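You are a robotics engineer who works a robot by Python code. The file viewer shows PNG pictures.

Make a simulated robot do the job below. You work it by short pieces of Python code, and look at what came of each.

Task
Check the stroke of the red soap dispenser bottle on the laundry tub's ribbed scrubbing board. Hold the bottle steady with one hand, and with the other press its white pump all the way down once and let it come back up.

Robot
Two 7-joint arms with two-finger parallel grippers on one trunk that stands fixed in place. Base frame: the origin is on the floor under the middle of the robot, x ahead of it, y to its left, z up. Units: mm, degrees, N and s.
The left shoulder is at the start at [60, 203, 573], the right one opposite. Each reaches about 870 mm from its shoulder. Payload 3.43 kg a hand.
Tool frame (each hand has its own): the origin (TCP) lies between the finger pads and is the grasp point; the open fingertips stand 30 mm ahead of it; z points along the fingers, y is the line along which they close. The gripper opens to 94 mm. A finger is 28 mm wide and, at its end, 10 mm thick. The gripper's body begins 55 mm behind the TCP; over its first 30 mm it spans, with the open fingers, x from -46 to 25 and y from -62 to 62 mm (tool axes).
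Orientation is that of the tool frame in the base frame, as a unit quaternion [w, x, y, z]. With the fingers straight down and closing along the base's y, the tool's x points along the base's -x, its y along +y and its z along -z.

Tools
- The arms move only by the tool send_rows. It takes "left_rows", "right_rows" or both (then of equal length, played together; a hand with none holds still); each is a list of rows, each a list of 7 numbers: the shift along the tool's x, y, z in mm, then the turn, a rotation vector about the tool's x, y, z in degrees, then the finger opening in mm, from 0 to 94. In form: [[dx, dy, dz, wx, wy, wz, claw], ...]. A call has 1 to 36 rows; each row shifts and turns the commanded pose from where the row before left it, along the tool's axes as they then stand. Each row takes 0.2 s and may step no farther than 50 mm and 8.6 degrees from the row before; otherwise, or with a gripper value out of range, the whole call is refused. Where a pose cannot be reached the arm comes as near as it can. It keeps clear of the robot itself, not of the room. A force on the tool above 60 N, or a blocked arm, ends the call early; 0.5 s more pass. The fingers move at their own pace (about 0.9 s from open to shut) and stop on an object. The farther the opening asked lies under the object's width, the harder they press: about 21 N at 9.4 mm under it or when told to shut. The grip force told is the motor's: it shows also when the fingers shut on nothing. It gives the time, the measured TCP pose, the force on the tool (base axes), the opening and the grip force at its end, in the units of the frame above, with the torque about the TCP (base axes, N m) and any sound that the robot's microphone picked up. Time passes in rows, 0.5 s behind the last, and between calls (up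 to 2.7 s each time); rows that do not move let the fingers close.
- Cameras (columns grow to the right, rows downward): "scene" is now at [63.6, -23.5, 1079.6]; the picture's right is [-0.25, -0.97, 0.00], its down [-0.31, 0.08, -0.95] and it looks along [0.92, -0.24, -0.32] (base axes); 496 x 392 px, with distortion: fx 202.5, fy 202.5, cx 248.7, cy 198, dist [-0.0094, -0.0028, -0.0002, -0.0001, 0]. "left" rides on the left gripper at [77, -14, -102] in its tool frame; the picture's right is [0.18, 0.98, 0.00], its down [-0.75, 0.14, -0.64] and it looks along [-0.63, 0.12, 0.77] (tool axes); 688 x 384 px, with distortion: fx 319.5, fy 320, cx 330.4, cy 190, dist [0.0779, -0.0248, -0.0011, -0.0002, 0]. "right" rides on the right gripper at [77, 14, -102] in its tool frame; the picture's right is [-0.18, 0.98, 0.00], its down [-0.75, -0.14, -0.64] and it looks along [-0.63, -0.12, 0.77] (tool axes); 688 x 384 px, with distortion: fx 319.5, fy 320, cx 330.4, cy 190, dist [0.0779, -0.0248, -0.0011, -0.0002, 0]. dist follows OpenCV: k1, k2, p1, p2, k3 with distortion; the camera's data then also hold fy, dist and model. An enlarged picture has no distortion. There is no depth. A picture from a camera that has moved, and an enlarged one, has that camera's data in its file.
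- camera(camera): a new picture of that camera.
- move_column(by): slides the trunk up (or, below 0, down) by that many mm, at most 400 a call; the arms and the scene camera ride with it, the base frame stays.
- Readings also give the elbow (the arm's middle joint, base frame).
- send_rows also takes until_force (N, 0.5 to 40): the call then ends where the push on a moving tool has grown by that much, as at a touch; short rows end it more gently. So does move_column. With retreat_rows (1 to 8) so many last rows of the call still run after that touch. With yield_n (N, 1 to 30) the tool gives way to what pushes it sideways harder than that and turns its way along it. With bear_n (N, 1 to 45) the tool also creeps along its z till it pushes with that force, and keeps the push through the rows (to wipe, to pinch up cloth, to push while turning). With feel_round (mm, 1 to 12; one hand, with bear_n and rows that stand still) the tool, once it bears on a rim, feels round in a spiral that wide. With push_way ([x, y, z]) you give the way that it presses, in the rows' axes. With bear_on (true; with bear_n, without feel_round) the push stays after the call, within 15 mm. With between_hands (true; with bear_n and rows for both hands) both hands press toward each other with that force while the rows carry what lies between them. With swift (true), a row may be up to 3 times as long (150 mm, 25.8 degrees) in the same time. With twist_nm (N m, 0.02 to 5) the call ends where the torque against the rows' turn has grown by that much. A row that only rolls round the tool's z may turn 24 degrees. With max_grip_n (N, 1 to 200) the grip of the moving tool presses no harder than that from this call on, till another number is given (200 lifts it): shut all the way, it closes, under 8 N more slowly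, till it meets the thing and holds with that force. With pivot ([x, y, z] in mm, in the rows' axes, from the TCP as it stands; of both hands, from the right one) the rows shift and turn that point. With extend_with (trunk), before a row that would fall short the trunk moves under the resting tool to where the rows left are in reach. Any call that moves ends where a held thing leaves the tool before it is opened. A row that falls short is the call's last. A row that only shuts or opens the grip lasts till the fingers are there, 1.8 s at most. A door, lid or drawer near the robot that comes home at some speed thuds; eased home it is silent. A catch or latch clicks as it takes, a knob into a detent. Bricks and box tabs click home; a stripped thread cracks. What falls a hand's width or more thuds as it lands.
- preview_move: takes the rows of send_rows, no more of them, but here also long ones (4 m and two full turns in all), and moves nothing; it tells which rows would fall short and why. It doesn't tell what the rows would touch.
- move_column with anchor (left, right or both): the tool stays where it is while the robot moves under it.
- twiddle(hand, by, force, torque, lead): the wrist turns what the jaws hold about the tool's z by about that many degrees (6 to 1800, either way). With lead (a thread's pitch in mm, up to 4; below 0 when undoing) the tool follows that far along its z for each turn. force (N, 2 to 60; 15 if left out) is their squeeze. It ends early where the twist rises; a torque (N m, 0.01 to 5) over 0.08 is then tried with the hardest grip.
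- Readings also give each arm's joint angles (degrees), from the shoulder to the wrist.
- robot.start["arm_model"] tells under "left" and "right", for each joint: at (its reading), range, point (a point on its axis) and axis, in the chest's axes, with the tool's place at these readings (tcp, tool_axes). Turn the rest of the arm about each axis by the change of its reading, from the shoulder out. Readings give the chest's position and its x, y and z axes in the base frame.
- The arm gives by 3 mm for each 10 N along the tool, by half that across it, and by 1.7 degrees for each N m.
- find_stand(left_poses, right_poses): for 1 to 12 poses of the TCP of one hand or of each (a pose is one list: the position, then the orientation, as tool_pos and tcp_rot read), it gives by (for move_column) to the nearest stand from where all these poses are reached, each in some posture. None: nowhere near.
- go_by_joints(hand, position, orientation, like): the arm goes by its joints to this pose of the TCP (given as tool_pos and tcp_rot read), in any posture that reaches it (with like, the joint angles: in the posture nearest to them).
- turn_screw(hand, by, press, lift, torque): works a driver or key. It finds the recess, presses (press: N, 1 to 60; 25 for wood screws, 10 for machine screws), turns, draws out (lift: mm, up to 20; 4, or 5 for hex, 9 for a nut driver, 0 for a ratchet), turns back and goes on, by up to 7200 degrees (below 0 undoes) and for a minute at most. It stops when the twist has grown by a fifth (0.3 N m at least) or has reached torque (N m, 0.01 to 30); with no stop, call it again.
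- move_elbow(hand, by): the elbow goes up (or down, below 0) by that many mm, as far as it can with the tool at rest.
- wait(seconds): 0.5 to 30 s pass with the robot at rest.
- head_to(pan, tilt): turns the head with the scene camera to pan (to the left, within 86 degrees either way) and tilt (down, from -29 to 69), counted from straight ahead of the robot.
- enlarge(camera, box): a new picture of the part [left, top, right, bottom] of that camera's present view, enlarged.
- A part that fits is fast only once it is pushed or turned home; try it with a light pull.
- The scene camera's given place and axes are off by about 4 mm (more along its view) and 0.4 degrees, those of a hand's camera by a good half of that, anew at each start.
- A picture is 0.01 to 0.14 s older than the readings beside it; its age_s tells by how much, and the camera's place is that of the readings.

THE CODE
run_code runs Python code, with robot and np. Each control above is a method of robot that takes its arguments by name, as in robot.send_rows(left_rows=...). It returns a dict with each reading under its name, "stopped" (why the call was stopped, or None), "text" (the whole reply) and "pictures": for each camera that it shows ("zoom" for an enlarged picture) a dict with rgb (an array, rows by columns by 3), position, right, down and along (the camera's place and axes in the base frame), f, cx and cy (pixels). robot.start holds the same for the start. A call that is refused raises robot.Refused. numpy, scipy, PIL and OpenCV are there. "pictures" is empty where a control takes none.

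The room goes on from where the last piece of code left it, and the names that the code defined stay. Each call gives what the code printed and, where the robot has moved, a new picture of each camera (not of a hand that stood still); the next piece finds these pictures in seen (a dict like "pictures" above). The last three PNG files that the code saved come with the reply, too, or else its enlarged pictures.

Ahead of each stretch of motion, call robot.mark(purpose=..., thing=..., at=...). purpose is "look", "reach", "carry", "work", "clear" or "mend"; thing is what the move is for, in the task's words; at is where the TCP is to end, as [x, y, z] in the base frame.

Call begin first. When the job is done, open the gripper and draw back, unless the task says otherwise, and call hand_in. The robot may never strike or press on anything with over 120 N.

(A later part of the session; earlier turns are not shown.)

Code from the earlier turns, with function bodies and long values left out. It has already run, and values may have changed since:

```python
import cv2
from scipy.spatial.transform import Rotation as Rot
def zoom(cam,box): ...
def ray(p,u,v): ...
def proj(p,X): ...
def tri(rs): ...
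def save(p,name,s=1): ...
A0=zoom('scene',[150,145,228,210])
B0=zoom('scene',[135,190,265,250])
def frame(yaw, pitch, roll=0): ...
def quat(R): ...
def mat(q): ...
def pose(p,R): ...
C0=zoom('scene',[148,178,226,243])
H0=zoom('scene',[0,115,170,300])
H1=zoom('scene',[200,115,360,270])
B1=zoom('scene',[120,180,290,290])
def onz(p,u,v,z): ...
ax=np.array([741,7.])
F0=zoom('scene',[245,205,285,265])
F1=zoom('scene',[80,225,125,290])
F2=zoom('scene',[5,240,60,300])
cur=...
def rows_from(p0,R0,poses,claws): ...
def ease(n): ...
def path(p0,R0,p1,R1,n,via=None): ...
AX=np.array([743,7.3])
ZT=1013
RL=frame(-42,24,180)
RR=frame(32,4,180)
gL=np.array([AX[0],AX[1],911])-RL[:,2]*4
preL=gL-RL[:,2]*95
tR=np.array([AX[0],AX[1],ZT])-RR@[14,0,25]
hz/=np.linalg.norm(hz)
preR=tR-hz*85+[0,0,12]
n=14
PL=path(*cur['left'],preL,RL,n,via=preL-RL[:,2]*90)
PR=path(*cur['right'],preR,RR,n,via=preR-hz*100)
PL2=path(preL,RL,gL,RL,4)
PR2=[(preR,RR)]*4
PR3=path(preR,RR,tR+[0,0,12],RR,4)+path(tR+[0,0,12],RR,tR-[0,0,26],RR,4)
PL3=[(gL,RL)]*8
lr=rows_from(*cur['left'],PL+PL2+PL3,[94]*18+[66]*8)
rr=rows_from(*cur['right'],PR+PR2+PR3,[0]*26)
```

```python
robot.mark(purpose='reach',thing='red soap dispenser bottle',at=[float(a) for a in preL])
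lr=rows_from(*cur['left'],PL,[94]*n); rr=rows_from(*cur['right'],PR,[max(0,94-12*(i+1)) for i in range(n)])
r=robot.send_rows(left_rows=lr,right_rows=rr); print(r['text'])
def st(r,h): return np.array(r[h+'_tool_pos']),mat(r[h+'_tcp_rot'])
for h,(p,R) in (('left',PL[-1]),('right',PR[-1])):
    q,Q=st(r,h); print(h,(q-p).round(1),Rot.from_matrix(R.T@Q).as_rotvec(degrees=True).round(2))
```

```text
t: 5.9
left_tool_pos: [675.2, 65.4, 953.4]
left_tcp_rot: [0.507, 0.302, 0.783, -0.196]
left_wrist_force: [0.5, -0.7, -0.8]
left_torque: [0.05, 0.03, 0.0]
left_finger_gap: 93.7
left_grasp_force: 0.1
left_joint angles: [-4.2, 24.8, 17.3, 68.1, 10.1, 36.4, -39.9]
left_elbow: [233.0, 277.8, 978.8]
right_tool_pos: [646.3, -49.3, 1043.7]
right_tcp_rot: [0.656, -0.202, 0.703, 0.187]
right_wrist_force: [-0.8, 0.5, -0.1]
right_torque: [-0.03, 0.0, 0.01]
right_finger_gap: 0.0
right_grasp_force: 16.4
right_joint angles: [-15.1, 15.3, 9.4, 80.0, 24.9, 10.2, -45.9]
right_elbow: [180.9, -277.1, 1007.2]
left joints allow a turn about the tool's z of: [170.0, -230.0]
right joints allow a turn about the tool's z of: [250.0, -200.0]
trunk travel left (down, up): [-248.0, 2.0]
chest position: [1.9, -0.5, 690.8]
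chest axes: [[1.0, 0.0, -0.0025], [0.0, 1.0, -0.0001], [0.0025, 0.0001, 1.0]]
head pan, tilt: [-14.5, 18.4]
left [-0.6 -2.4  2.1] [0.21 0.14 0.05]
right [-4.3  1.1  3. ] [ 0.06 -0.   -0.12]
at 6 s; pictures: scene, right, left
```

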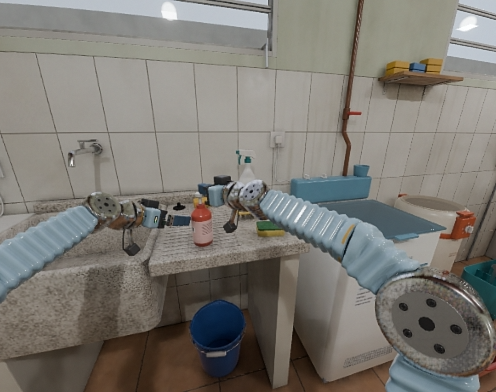

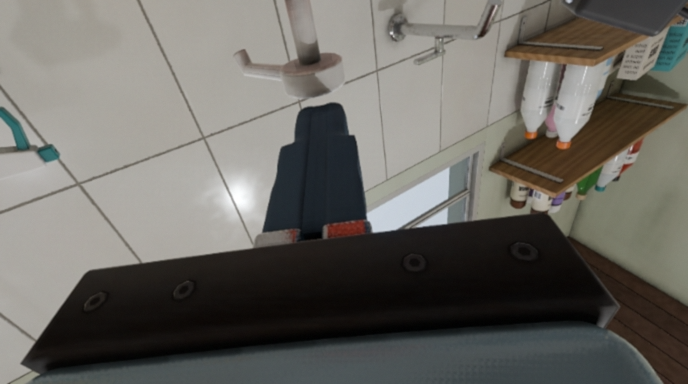

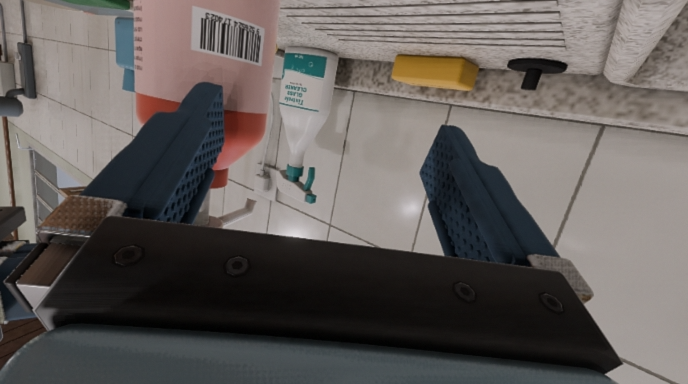

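```python
rA=r
D0=zoom('scene',[160,185,244,252]); save(D0,'D0.png',2)
DR=zoom('right',[215,0,395,130]); save(DR,'DR.png',1)
DL=zoom('left',[90,0,400,240]); save(DL,'DL.png',1)
for p in (D0,DR,DL): print({a:b for a,b in p.items() if a!='rgb'},p['rgb'].shape)
```

```text
{'position': array([  64.5,  -23.5, 1198.7]), 'right': array([-2.499e-01, -9.683e-01,  7.000e-04]), 'down': array([-0.3075,  0.0787, -0.9483]), 'along': array([ 0.9181, -0.2372, -0.3174]), 'f': 1170.6, 'cx': 518.6, 'cy': 74.9, 'age_s': 0.048} (388, 496, 3)
{'position': array([547.4, -93.7, 973.4]), 'right': array([-0.5083,  0.8422,  0.1796]), 'down': array([-0.4274, -0.4278,  0.7964]), 'along': array([0.7476, 0.3281, 0.5775]), 'f': 970.3, 'cx': 419.5, 'cy': 561.6, 'age_s': 0.051} (382, 688, 3)
{'position': array([573.4, 138.9, 924.8]), 'right': array([ 0.6039,  0.7783, -0.1717]), 'down': array([-0.1087,  0.2939,  0.9497]), 'along': array([ 0.7897, -0.5549,  0.2621]), 'f': 521.3, 'cx': 476.8, 'cy': 301.1, 'age_s': 0.048} (382, 688, 3)
at 6 s; pictures: D0.png, DR.png, DL.png
```

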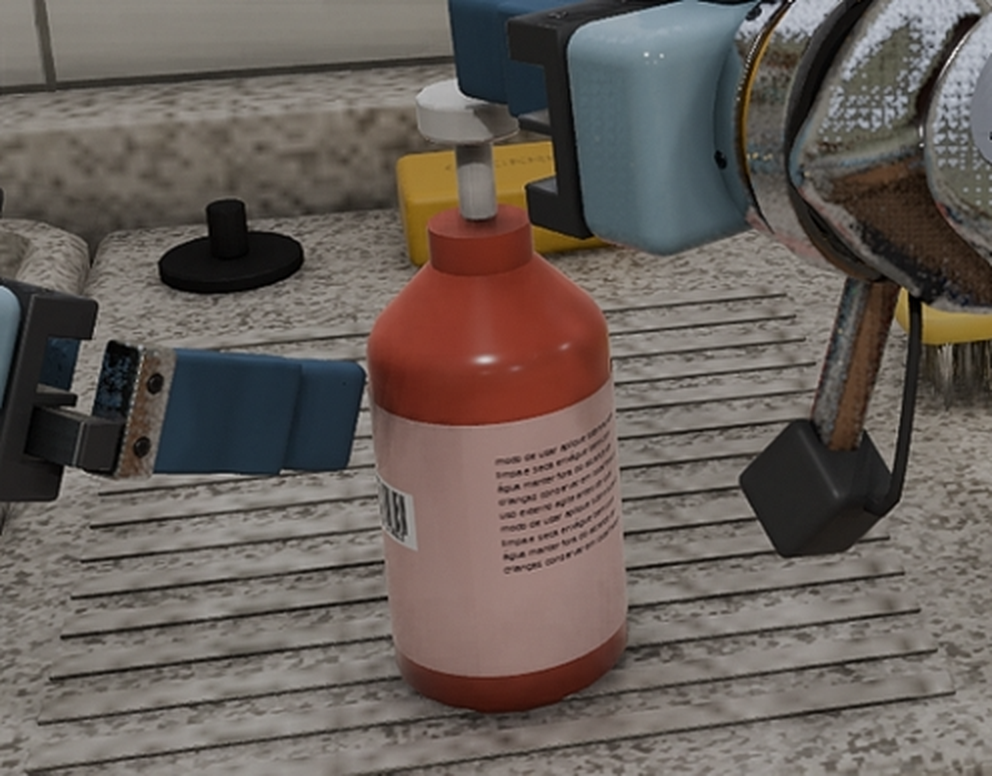

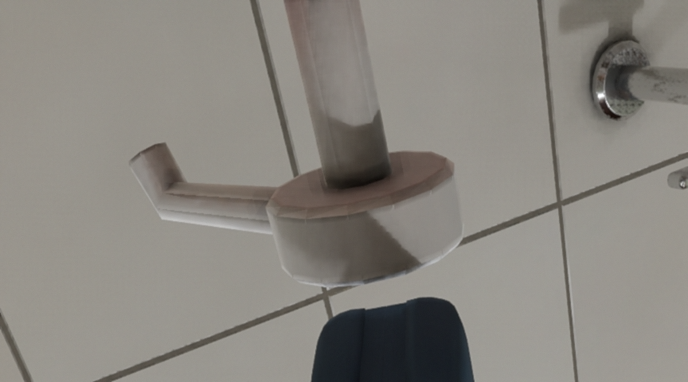

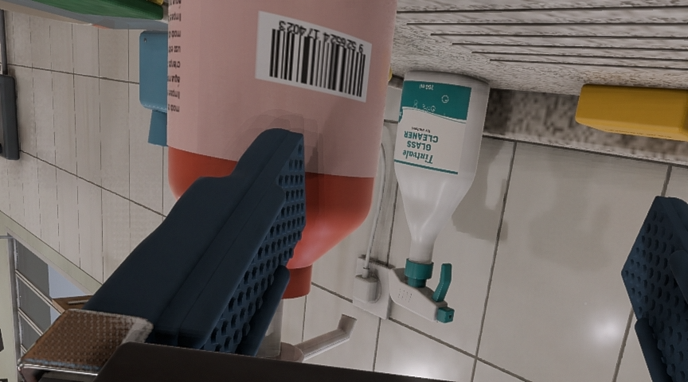

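```python
print('head underside centre',tri([ray(D0,473/2,128/2),ray(DR,359,184)]))
print('nozzle tip',tri([ray(DR,148,152),ray(DL,349,318)]))
print('base front',onz(D0,515,711,842))
# silhouettes: tangent planes (vertical) of the body in left and scene views
def azim(p,u,v):
    o,d=ray(p,u,v); return o[:2],np.arctan2(d[1],d[0])
def mid(p,a,b):
    o,a1=azim(p,*a); _,a2=azim(p,*b); return o,(a1+a2)/2,abs(a1-a2)/2
ms=[mid(DL,(167,100),(385,100)),mid(D0,(371/2,400/2),(612/2,380/2)),mid(DR,(305,100),(375,95))]
A=[];b=[]
for o,a,h in ms:
    nn=np.array([-np.sin(a),np.cos(a)]);A.append(nn);b.append(nn@o)
c=np.linalg.lstsq(np.array(A),np.array(b),rcond=None)[0]; print('axis',c,np.array(A)@c-b,[np.linalg.norm(c-o)*np.sin(h) for o,a,h in ms])
print('hand cams only',np.linalg.solve(np.array(A)[[0,2]],np.array(b)[[0,2]]))
for uv,nm,rad in (((365,217),'head under near edge',-14.5),((372,283),'head top near edge',-14)):
    o,d=ray(DR,*uv); t=(np.linalg.norm(c-o[:2])+rad)/np.linalg.norm(d[:2]); print(nm,o+d*t)
D1=zoom('scene',[160,185,244,252])
print('diff',np.abs(cv2.GaussianBlur(D1['rgb'],(5,5),0).astype(float)-cv2.GaussianBlur(D0['rgb'],(5,5),0)).mean())
# closest approach of the planned hand paths to the old bottle axis
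for nm,P in (('L',PL),('R',PR)):
    print(nm,min(np.linalg.norm((p+R@[0,yy,30])[:2]-AX) for p,R in P for yy in ((-57,57) if nm=='L' else (0,))))
```

```text
head underside centre (array([ 679.75768387,  -28.9479414 , 1007.38217799]), [np.float64(3.370413800095223), np.float64(3.3704138000951884)])
nozzle tip (array([ 733.59755461,  -45.8789704 , 1007.72361446]), [np.float64(1.0997042896402789), np.float64(1.0997042896399924)])
base front [653.8 -25.  842. ]
axis [680.99346975 -28.822066  ] [ 1.1582306  -2.69153594  2.28637031] [np.float64(33.43453698329204), np.float64(32.72576429875501), np.float64(4.848255982770278)]
hand cams only [681.16867972 -31.26344498]
head under near edge [ 668.85670376  -37.06097499 1010.64724469]
head top near edge [ 669.71265555  -37.72153828 1019.86005632]
diff 0.35068867087905997
L 84.98450098951729
R 79.03558911628312
at 6 s; pictures: 046_zoom.png
```

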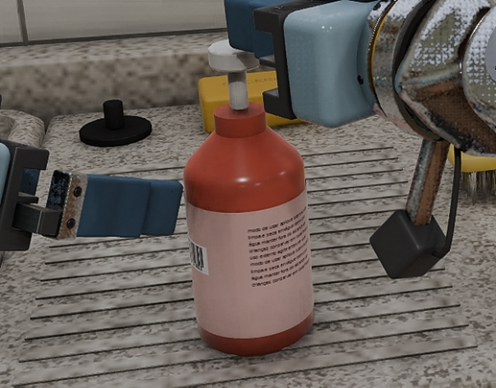

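```python
AX=np.array([681.3,-30.8])
def oncyl(p,u,v,rad,c=None):
    c=AX if c is None else c
    o,d=ray(p,u,v); a=d[:2]@d[:2]; bb=2*d[:2]@(o[:2]-c); cc=(o[:2]-c)@(o[:2]-c)-rad*rad
    return o+d*(-bb-np.sqrt(bb*bb-4*a*cc))/(2*a)
print('label top by left cam',oncyl(DL,330,175,33),'by scene',oncyl(D0,490/2,424/2,33,np.array([684,-26.])))
def rad(z): return np.interp(z,[840,945,972,984,984.1,1006,1006.1,1020,1020.1],[33,33,15,15,5,5,15,15,-50])
def box(x0,x1,y0,y1,z0,z1,k=6): return np.array(np.meshgrid(np.linspace(x0,x1,k),np.linspace(y0,y1,k),np.linspace(z0,z1,k))).reshape(3,-1).T
def hand(g,s):
    h=g/2
    return np.vstack([box(-14,14,h,h+10,0,30),box(-14,14,-h-10,-h,0,30),box(-14,14,h,h+16,-55,5),box(-14,14,-h-16,-h,-55,5),box(-46,25,-62,62,-85,-55,10),box(-40,40,-50,50,-125,-85),box(62,107,s*14-22,s*14+22,-135,-90)])
RL=frame(-60,24,180)
gL=np.array([AX[0],AX[1],915])-RL[:,2]*4
p0,R0_=st(rA,'left')
n=12
w=Rot.from_matrix(R0_.T@RL).as_rotvec()
c1=p0+np.array([-38,2,0]); c2=gL-RL[:,2]*85
PL=[]
for s in ease(n):
    p=(1-s)**3*p0+3*s*(1-s)**2*c1+3*s*s*(1-s)*c2+s**3*gL
    u=min(1,s/0.6); u=u*u*(3-2*u)*0.5+0.5*u
    PL.append((p,R0_@Rot.from_rotvec(w*u).as_matrix()))
pr,Rr=st(rA,'right'); HR=hand(0,1)@Rr.T+pr
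from scipy.spatial import cKDTree
for p,R in [(p0,R0_)]+PL:
    P=hand(94,-1)@R.T+p
    print(p.round(0),'bottle',(np.linalg.norm(P[:,:2]-AX,axis=1)-rad(P[:,2])).min().round(1),'lowest',P[:,2].min().round(),'other hand',cKDTree(HR).query(P)[0].min().round())
lr=rows_from(p0,R0_,PL,[94]*n)
print(robot.preview_move(left_rows=lr)['text'])
```

```text
label top by left cam [678.00185377   2.03477168 937.87227283] by scene [651.03237055 -24.53869623 931.38922555]
[675.  65. 953.] bottle 8.9 lowest 893.0 other hand 78.0
[670.  65. 953.] bottle 13.1 lowest 893.0 other hand 79.0
[663.  65. 953.] bottle 18.8 lowest 892.0 other hand 77.0
[657.  63. 953.] bottle 23.9 lowest 892.0 other hand 75.0
[652.  59. 952.] bottle 27.5 lowest 891.0 other hand 74.0
[649.  53. 950.] bottle 29.0 lowest 889.0 other hand 72.0
[649.  45. 948.] bottle 28.3 lowest 887.0 other hand 67.0
[650.  34. 944.] bottle 23.6 lowest 883.0 other hand 61.0
[654.  22. 940.] bottle 18.0 lowest 878.0 other hand 52.0
[660.   9. 934.] bottle 14.0 lowest 873.0 other hand 47.0
[667.  -5. 928.] bottle 13.5 lowest 867.0 other hand 46.0
[674. -18. 922.] bottle 13.9 lowest 861.0 other hand 45.0
[679. -28. 917.] bottle 14.0 lowest 855.0 other hand 47.0
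every row is in reach
at 6 s; pictures: scene
```

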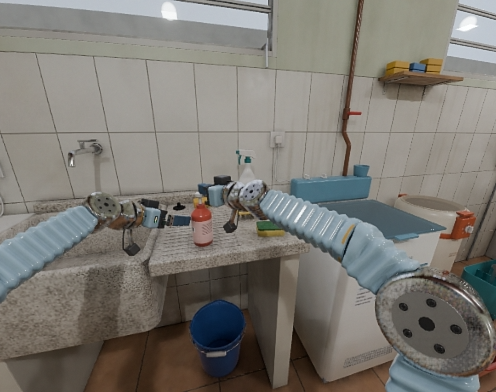

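```python
gL=np.array([AX[0],AX[1],920])-RL[:,2]*4
c2=gL-RL[:,2]*85
PL=[]
for s in ease(n):
    p=(1-s)**3*p0+3*s*(1-s)**2*c1+3*s*s*(1-s)*c2+s**3*gL
    u=min(1,s/0.6); u=u*u*(3-2*u)*0.5+0.5*u
    PL.append((p,R0_@Rot.from_rotvec(w*u).as_matrix()))
D2=zoom('scene',[160,185,244,252])
dd=np.abs(cv2.GaussianBlur(D2['rgb'],(5,5),0).astype(float)-cv2.GaussianBlur(D0['rgb'],(5,5),0)).mean(); print('diff',dd)
if dd<1.0:
    robot.mark(purpose='reach',thing='red soap dispenser bottle',at=[float(a) for a in gL])
    r=robot.send_rows(left_rows=rows_from(p0,R0_,PL,[94]*n)); print(r['text']); rB=r
    q,Q=st(r,'left'); print((q-gL).round(1))
    D3=zoom('scene',[160,185,244,252]); save(D3,'D3.png',2)
```

```text
diff 0.34927530207294094
t: 8.6
left_tool_pos: [682.2, -27.4, 920.7]
left_tcp_rot: [0.471, 0.418, 0.728, -0.271]
left_wrist_force: [0.0, -0.7, 0.1]
left_torque: [0.01, -0.02, 0.0]
left_finger_gap: 93.7
left_grasp_force: 0.0
left_joint angles: [-6.0, 38.1, 24.5, 56.5, 13.4, 45.5, -51.8]
left_elbow: [297.0, 249.1, 940.4]
right_tool_pos: [646.6, -49.7, 1043.4]
right_tcp_rot: [0.656, -0.201, 0.703, 0.186]
right_wrist_force: [-0.4, 0.3, -1.2]
right_torque: [-0.02, -0.03, 0.01]
right_finger_gap: 0.0
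right_grasp_force: 16.9
right_joint angles: [-15.1, 15.3, 9.3, 80.0, 24.9, 10.2, -45.8]
right_elbow: [180.9, -277.1, 1007.2]
left joints allow a turn about the tool's z of: [140.0, -240.0]
trunk travel left (down, up): [-248.0, 2.0]
chest position: [2.1, -0.7, 690.8]
chest axes: [[1.0, 0.0001, -0.0029], [-0.0001, 1.0, 0.0002], [0.0029, -0.0002, 1.0]]
head pan, tilt: [-14.5, 18.4]
[ 2.7  0.2 -0.9]
at 9 s; pictures: scene, left, D3.png
```

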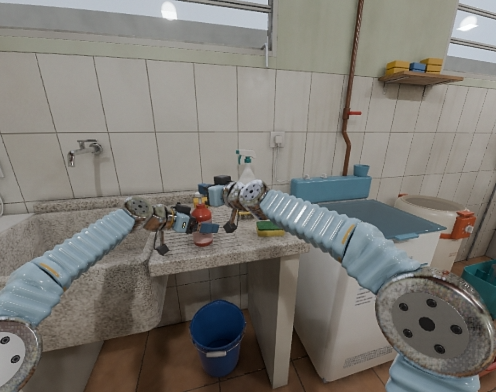

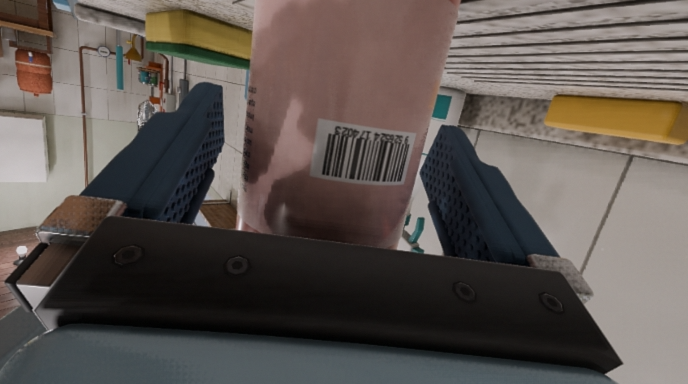

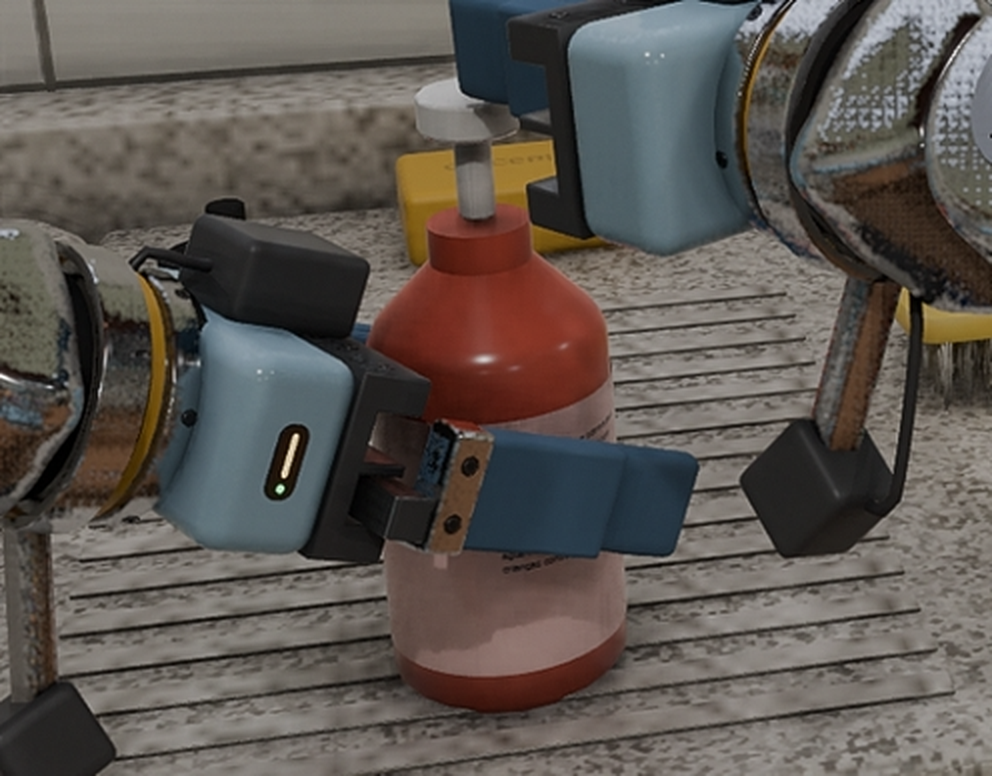

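```python
Lp=seen['left']
o,a,h=mid(Lp,(247,100),(436,100)); dist=33/np.sin(h); cc=o+dist*np.array([np.cos(a),np.sin(a)])
q,Q=st(rB,'left'); print('axis by left cam',cc,'in tool',Q.T@(np.r_[cc,q[2]]-q))
for X in ([14,-47,30],[-14,-47,30],[14,47,30],[-14,47,30]): print(X,proj(Lp,q+Q@np.array(X)).round())
ZL=zoom('left',[170,60,490,240]); save(ZL,'ZL.png',2)
for X in ([14,-47,30],[-14,-47,30],[14,47,30],[-14,47,30]): print(X,2*proj(ZL,q+Q@np.array(X)).round())
```

```text
axis by left cam [679.74227281 -26.4585892 ] in tool [ 0.84103877 -1.64907147 -1.87080045]
[14, -47, 30] [228.  87.]
[-14, -47, 30] [230. 144.]
[14, 47, 30] [438. 124.]
[-14, 47, 30] [416. 173.]
[14, -47, 30] [258. 116.]
[-14, -47, 30] [262. 352.]
[14, 47, 30] [1146.  272.]
[-14, 47, 30] [1054.  476.]
at 9 s; pictures: ZL.png
```

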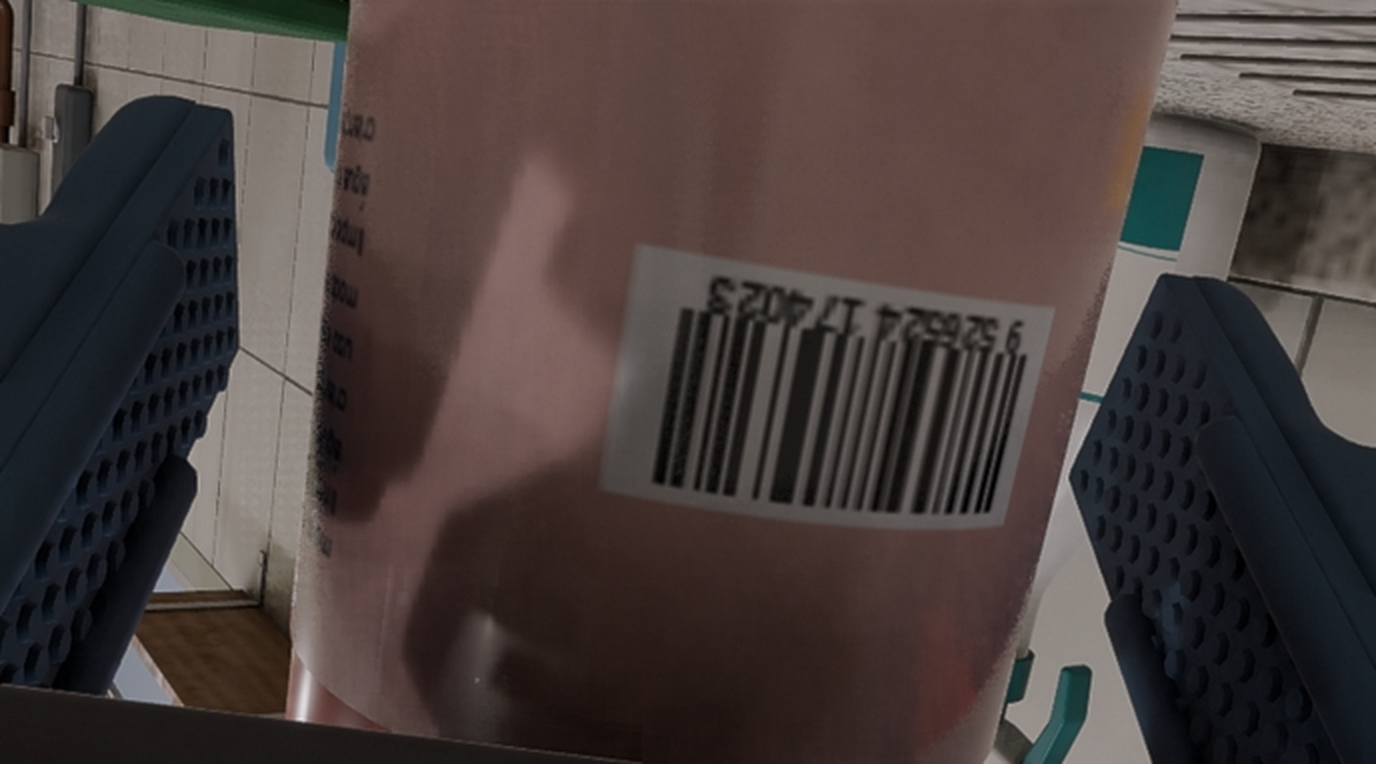

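```python
robot.mark(purpose='work',thing='red soap dispenser bottle (hold steady)',at=[681,-28,921])
r=robot.send_rows(left_rows=[[0,-1.3,0,0,0,0,76],[0,0,0,0,0,0,50],[0,0,0,0,0,0,50]],max_grip_n=18); print(r['text']); rC=r
D4=zoom('scene',[160,185,244,252]); save(D4,'D4.png',2)
DR2=zoom('right',[215,0,395,130]); save(DR2,'DR2.png',2)
```

```text
t: 10.3
left_tool_pos: [680.7, -26.6, 922.6]
left_tcp_rot: [0.473, 0.418, 0.727, -0.272]
left_wrist_force: [0.6, -0.7, 1.4]
left_mean force: [1.07, -0.15, 0.77]
left_torque: [0.04, 0.01, -0.01]
left_finger_gap: 67.2
left_grasp_force: 16.7
left_joint angles: [-5.9, 37.8, 24.6, 57.0, 13.5, 45.1, -51.9]
left_elbow: [293.1, 253.6, 943.3]
right_tool_pos: [646.4, -49.7, 1043.5]
right_tcp_rot: [0.656, -0.202, 0.703, 0.187]
right_wrist_force: [-0.8, 0.2, -0.1]
right_mean force: [0.04, 0.22, -0.12]
right_torque: [0.02, 0.01, 0.0]
right_finger_gap: 0.0
right_grasp_force: 16.7
right_joint angles: [-15.1, 15.3, 9.3, 80.0, 24.9, 10.2, -45.9]
right_elbow: [180.9, -277.1, 1007.2]
left joints allow a turn about the tool's z of: [140.0, -240.0]
trunk travel left (down, up): [-248.0, 2.0]
chest position: [2.0, -0.7, 690.9]
chest axes: [[1.0, 0.0, -0.0028], [0.0, 1.0, 0.0002], [0.0028, -0.0002, 1.0]]
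head pan, tilt: [-14.5, 18.4]
at 10 s; pictures: scene, left, D4.png, DR2.png
```

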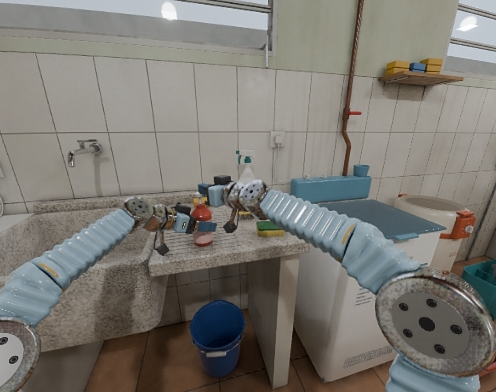

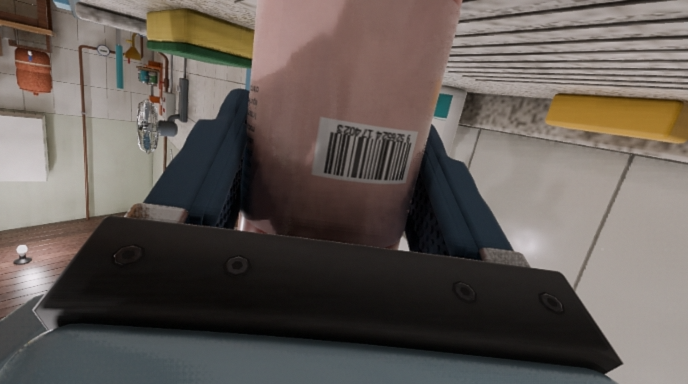

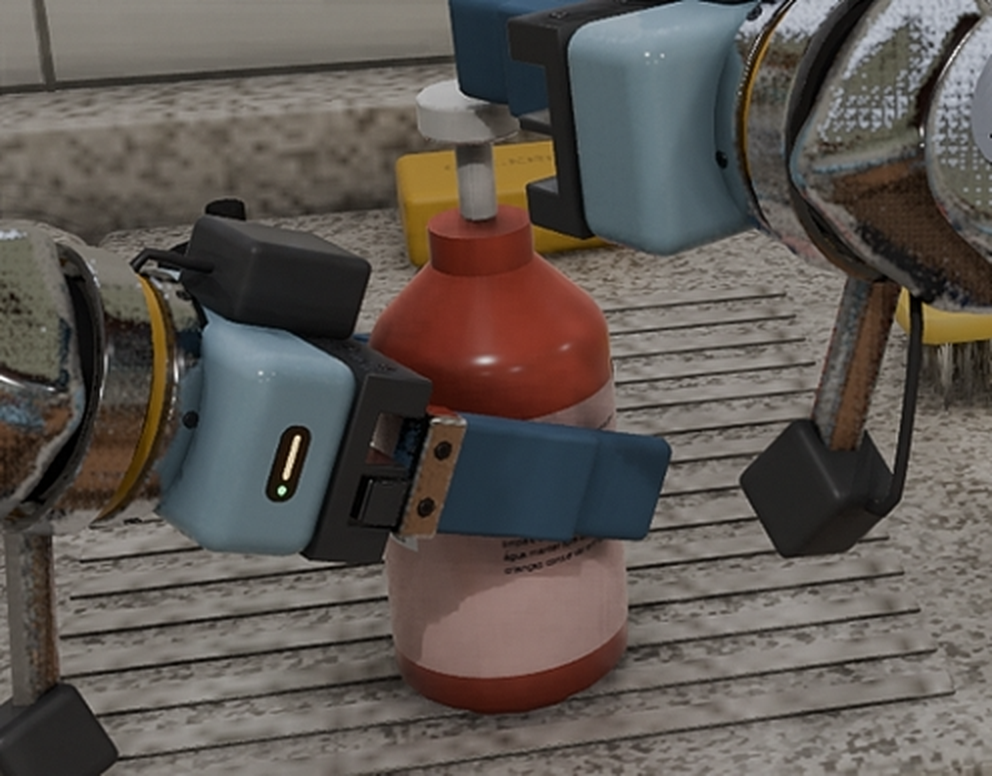

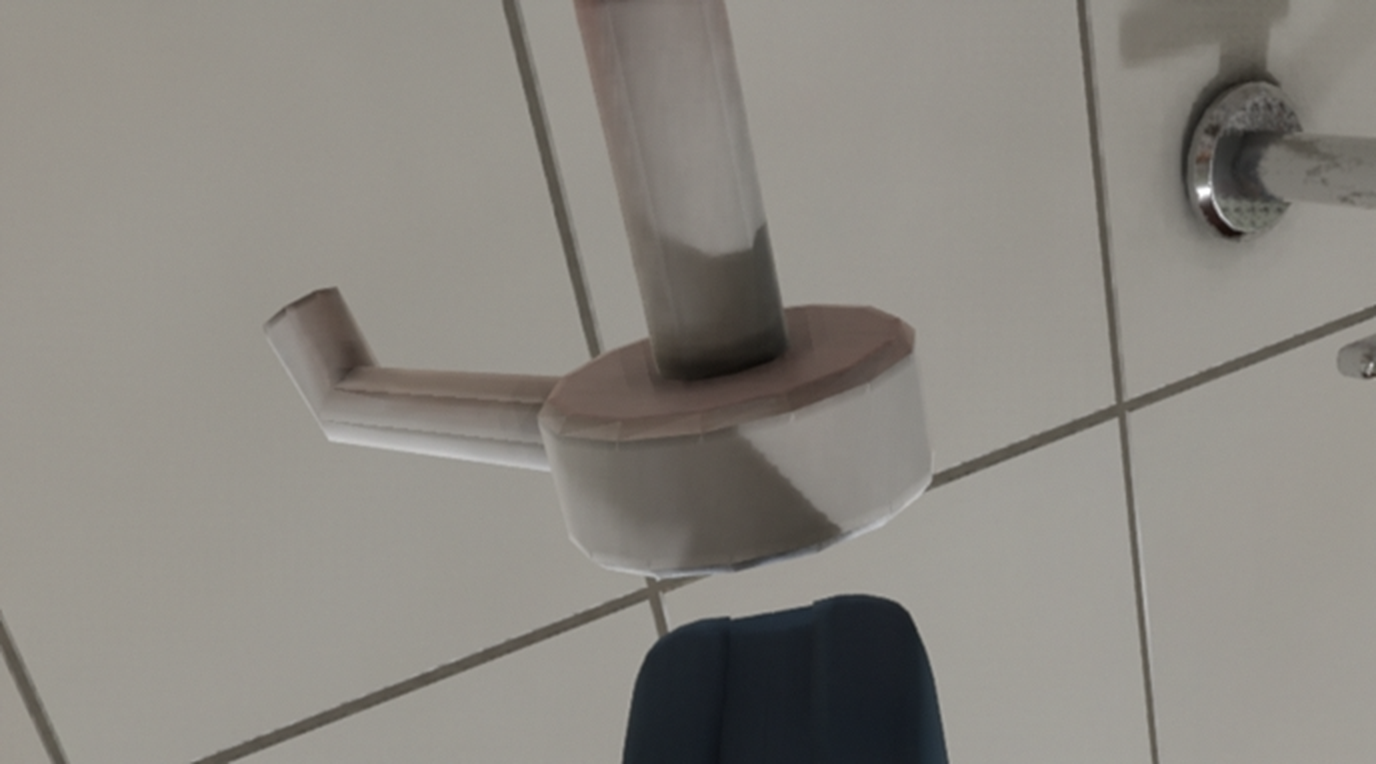

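```python
q,Q=st(rC,'right')
for X in ([14,-10,30],[14,0,30],[14,10,30]): print(X,2*proj(DR2,q+Q@np.array(X)).round())
# tip middle as seen
o,d=ray(DR2,772/2,610/2); ot,dt=Q.T@(o-q),Q.T@d; print('tip seen at',ot+dt*(30-ot[2])/dt[2])
o,a,h=mid(DR2,(538/2,415/2),(915/2,335/2))
for rr_ in (14.5,15): 
    cc=o+rr_/np.sin(h)*np.array([np.cos(a),np.sin(a)]); print(rr_,cc,Q.T@(np.r_[cc,1020]-q))
ql,Ql=st(rC,'left'); ny=Ql[:2,1]
t=(ny@(ql[:2]-o))/(ny@np.array([np.cos(a),np.sin(a)])); cc=o+t*np.array([np.cos(a),np.sin(a)]); print('on left grip plane',cc,Q.T@(np.r_[cc,1020]-q),'head radius',t*np.sin(h))
print('top near edge',oncyl(DR2,745/2,566/2,14.3,cc),'under',oncyl(DR2,735/2,428/2,14.8,cc))
```

```text
[14, -10, 30] [670. 670.]
[14, 0, 30] [802. 648.]
[14, 10, 30] [936. 624.]
tip seen at [17.24425888 -1.51541193 30.        ]
14.5 [685.72120251 -28.89652205] [20.35724756 -3.10711983 45.90337613]
15 [690.48745087 -26.65157454] [19.99393194 -3.72451707 51.12292929]
on left grip plane [682.82955617 -30.2585145 ] [20.57766836 -2.73254965 42.73671325] head radius 14.196653833970855
top near edge [ 670.58753692  -37.64924954 1020.02335636] under [ 669.50464467  -36.69953408 1010.39860772]
at 10 s; pictures: none, as the robot has not moved
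```

```python
hz=np.array([Q[0,2],Q[1,2],0]);hz/=np.linalg.norm(hz); hy=np.array([-hz[1],hz[0],0])
def vrows(Q,ds,claw): return [[float(a) for a in Q.T@np.array(d,float)]+[0,0,0,claw] for d in ds]
dn=np.array([0,0,-1.])
ds=[5*hz-0.5*hy,5*hz-0.5*hy,4*hz+0.7*dn,1.5*hz+2*dn]+[2.5*dn]*6
end=q+sum(ds)
robot.mark(purpose='work',thing='white pump',at=[float(a) for a in end])
r=robot.send_rows(right_rows=vrows(Q,ds,0),until_force=25); print(r['text']); rD=r
D5=zoom('scene',[160,185,244,252]); save(D5,'D5.png',2)
DR3=zoom('right',[215,0,395,130]); save(DR3,'DR3.png',2)
```

```text
t: 12.7
left_tool_pos: [680.7, -26.6, 922.6]
left_tcp_rot: [0.473, 0.417, 0.727, -0.271]
left_wrist_force: [1.7, -0.1, 3.7]
left_torque: [0.02, 0.03, 0.04]
left_finger_gap: 67.2
left_grasp_force: 16.6
left_joint angles: [-5.9, 37.9, 24.6, 56.9, 13.5, 45.1, -51.9]
left_elbow: [293.1, 253.6, 943.3]
right_tool_pos: [661.3, -44.1, 1028.7]
right_tcp_rot: [0.659, -0.201, 0.7, 0.187]
right_wrist_force: [-0.2, 0.4, 7.9]
right_torque: [0.11, -0.17, -0.03]
right_finger_gap: 0.0
right_grasp_force: 16.4
right_joint angles: [-11.1, 18.0, 14.4, 79.6, 26.3, 7.6, -49.1]
right_elbow: [194.8, -274.2, 1001.2]
right joints allow a turn about the tool's z of: [260.0, -200.0]
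trunk travel left (down, up): [-248.0, 2.0]
chest position: [1.6, -0.7, 690.9]
chest axes: [[1.0, 0.0, -0.0022], [0.0, 1.0, 0.0002], [0.0022, -0.0002, 1.0]]
head pan, tilt: [-14.5, 18.4]
at 13 s; pictures: scene, right, D5.png, DR3.png
```

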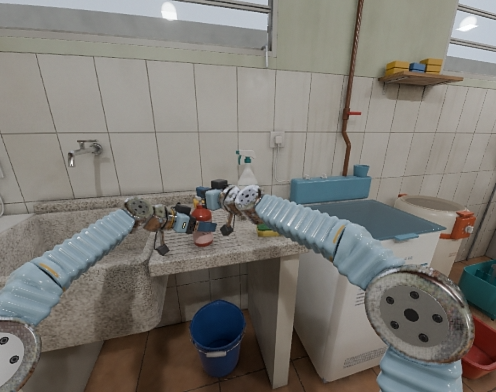

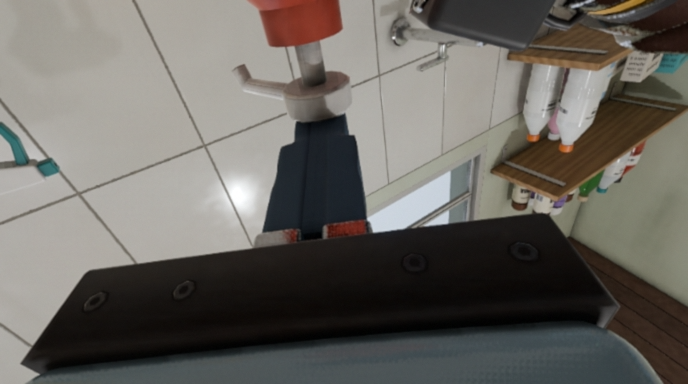

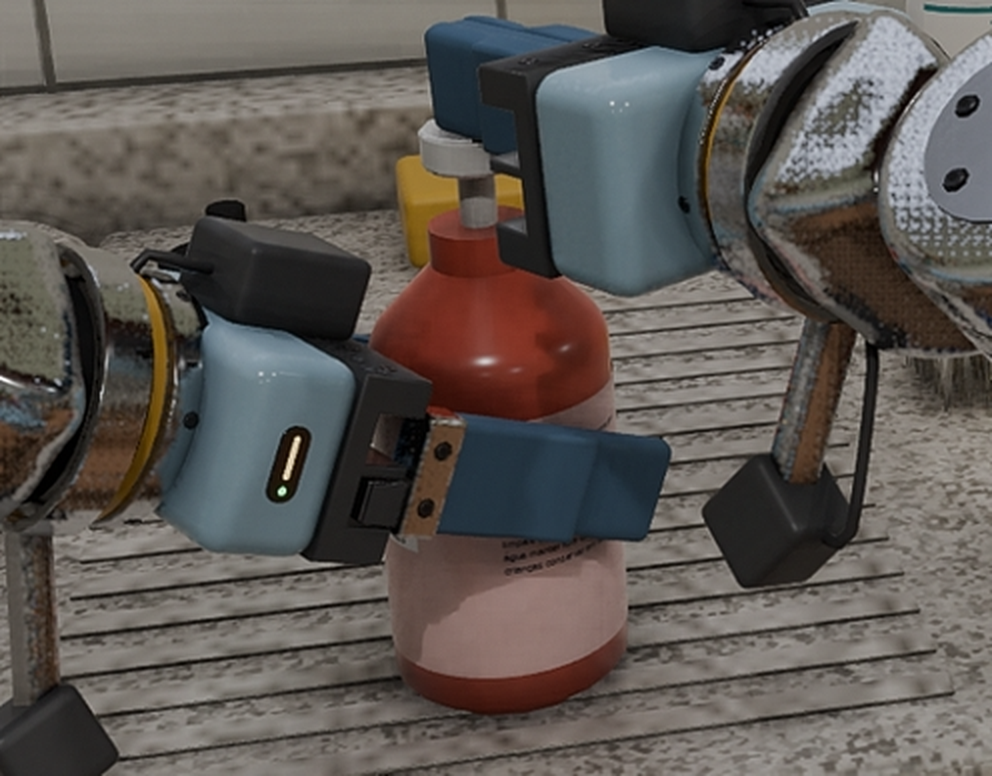

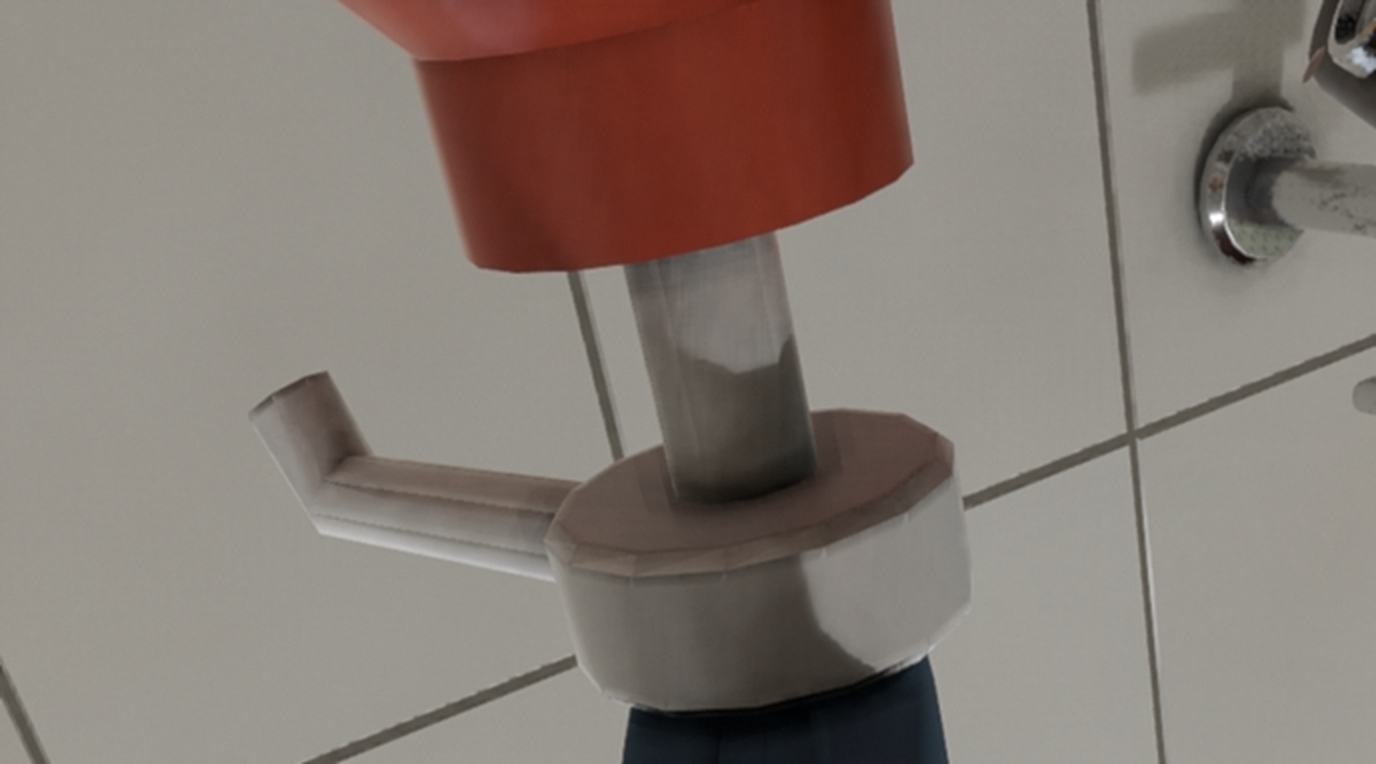

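```python
q,Q=st(rD,'right')
robot.mark(purpose='work',thing='white pump',at=[float(q[0]),float(q[1]),float(q[2]-15)])
r=robot.send_rows(right_rows=vrows(Q,[1.4*dn]*16,0),until_force=17); print(r['text']); rE=r
D6=zoom('scene',[160,185,244,252]); save(D6,'D6.png',2)
DR4=zoom('right',[215,20,395,150]); save(DR4,'DR4.png',2)
```

```text
t: 15.5
left_tool_pos: [680.7, -26.6, 922.6]
left_tcp_rot: [0.473, 0.417, 0.727, -0.271]
left_wrist_force: [-2.1, -0.3, 2.8]
left_torque: [-0.06, 0.02, 0.01]
left_finger_gap: 67.2
left_grasp_force: 16.8
left_joint angles: [-5.9, 38.0, 24.6, 56.7, 13.5, 45.2, -51.9]
left_elbow: [296.5, 250.4, 938.2]
right_tool_pos: [660.1, -43.7, 1028.1]
right_tcp_rot: [0.672, -0.197, 0.688, 0.189]
right_wrist_force: [-1.0, -1.1, 7.7]
right_torque: [0.11, -0.18, -0.03]
right_finger_gap: 0.0
right_grasp_force: 16.6
right_joint angles: [-3.8, 18.3, 23.6, 81.7, 28.0, 3.8, -53.4]
right_elbow: [197.8, -286.8, 993.4]
right joints allow a turn about the tool's z of: [270.0, -210.0]
trunk travel left (down, up): [-247.0, 3.0]
chest position: [1.4, -0.7, 690.7]
chest axes: [[1.0, 0.0, -0.0018], [0.0, 1.0, 0.0001], [0.0018, -0.0001, 1.0]]
head pan, tilt: [-14.5, 18.4]
stopped in row 12 (right hand): the force on the tool changed by as much as was asked; the commanded pose now lies on the row's line, as far along as the tool got
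at 16 s; pictures: scene, right, D6.png, DR4.png
```

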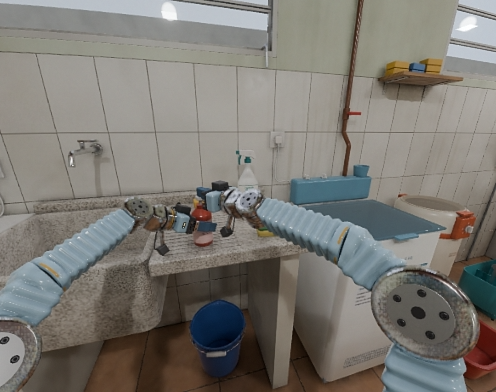

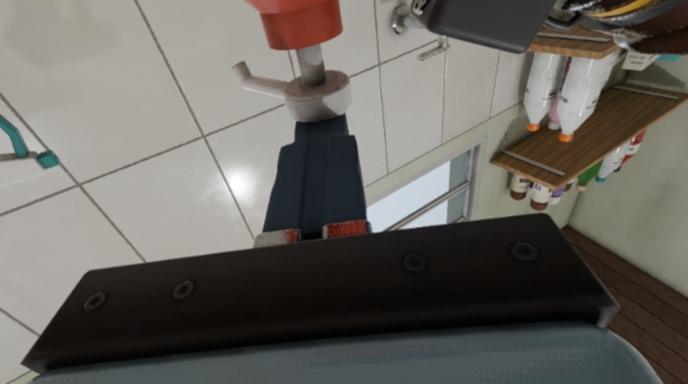

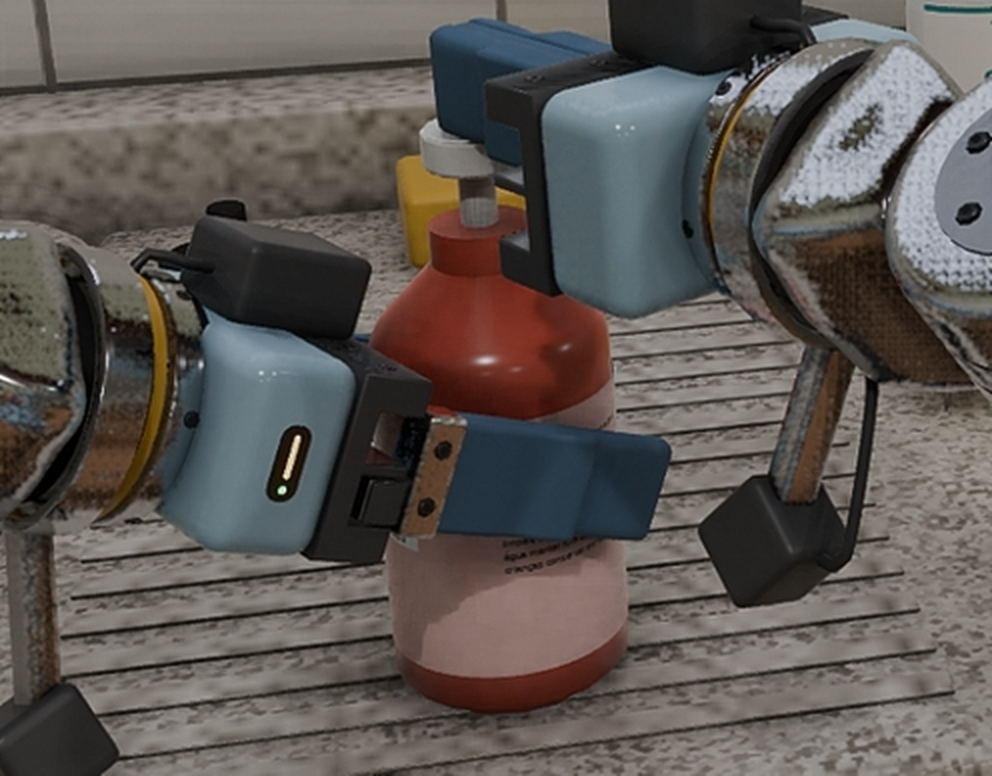

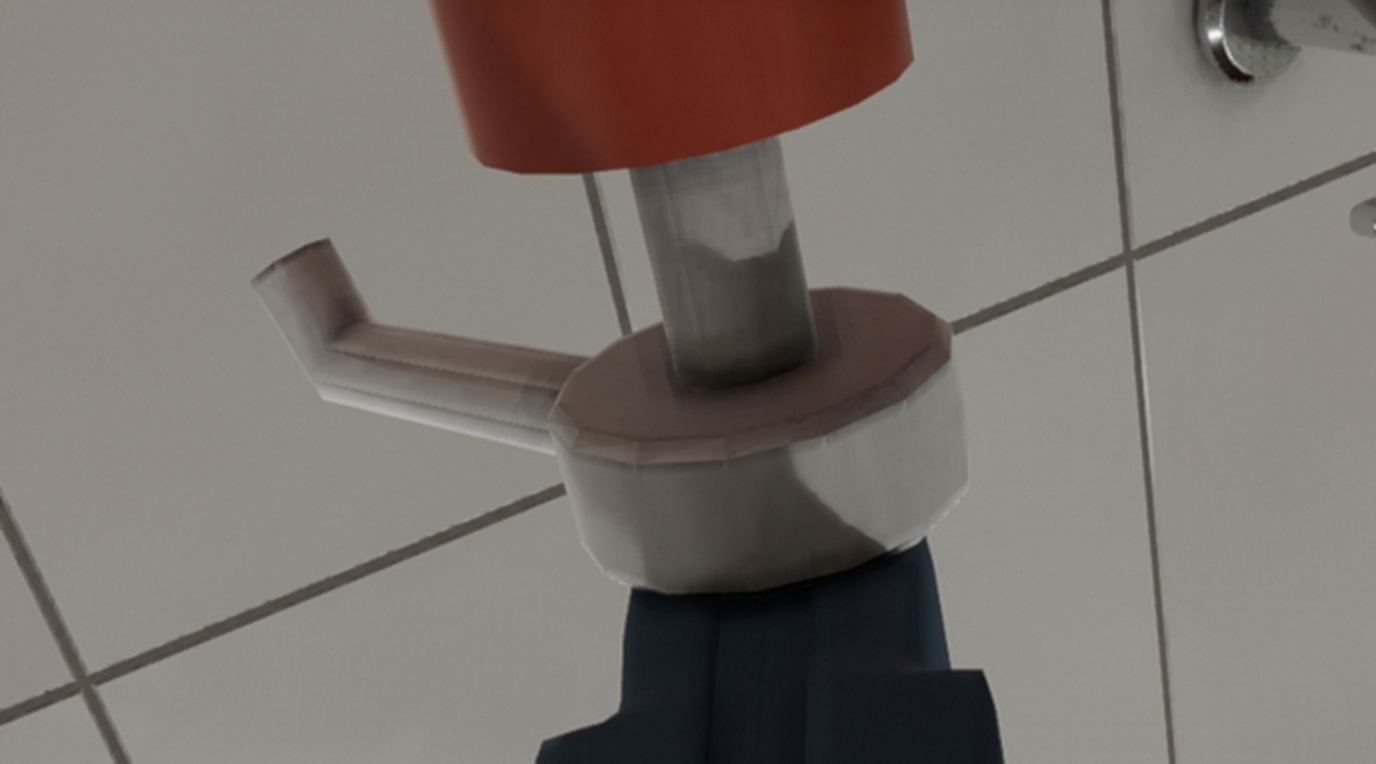

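```python
q,Q=st(rE,'right')
robot.mark(purpose='work',thing='white pump',at=[float(q[0]),float(q[1]),float(q[2]-5)])
r=robot.send_rows(right_rows=vrows(Q,[1.25*dn]*4+[0*dn]*2,0)); print(r['text']); rF=r
D7=zoom('scene',[160,185,244,252]); save(D7,'D7.png',2)
DR5=zoom('right',[215,20,395,150]); save(DR5,'DR5.png',2)
```

```text
t: 16.8
left_tool_pos: [680.7, -26.6, 922.6]
left_tcp_rot: [0.473, 0.417, 0.727, -0.271]
left_wrist_force: [-2.0, 0.9, 1.7]
left_mean force: [-2.29, -0.3, 1.07]
left_torque: [-0.03, -0.01, -0.01]
left_finger_gap: 67.2
left_grasp_force: 16.2
left_joint angles: [-5.9, 38.1, 24.6, 56.8, 13.5, 45.2, -51.9]
left_elbow: [296.5, 250.4, 938.2]
right_tool_pos: [658.3, -44.8, 1024.9]
right_tcp_rot: [0.673, -0.196, 0.688, 0.188]
right_wrist_force: [0.1, -0.3, 9.6]
right_mean force: [0.22, 0.48, 9.69]
right_torque: [0.15, -0.24, 0.0]
right_finger_gap: 0.0
right_grasp_force: 16.2
right_joint angles: [-1.5, 18.2, 26.2, 82.8, 28.2, 2.9, -54.2]
right_elbow: [196.1, -292.2, 993.9]
right joints allow a turn about the tool's z of: [270.0, -210.0]
trunk travel left (down, up): [-247.0, 3.0]
chest position: [1.3, -0.7, 690.9]
chest axes: [[1.0, 0.0, -0.0017], [0.0, 1.0, 0.0001], [0.0017, -0.0001, 1.0]]
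head pan, tilt: [-14.5, 18.4]
at 17 s; pictures: scene, right, D7.png, DR5.png
```

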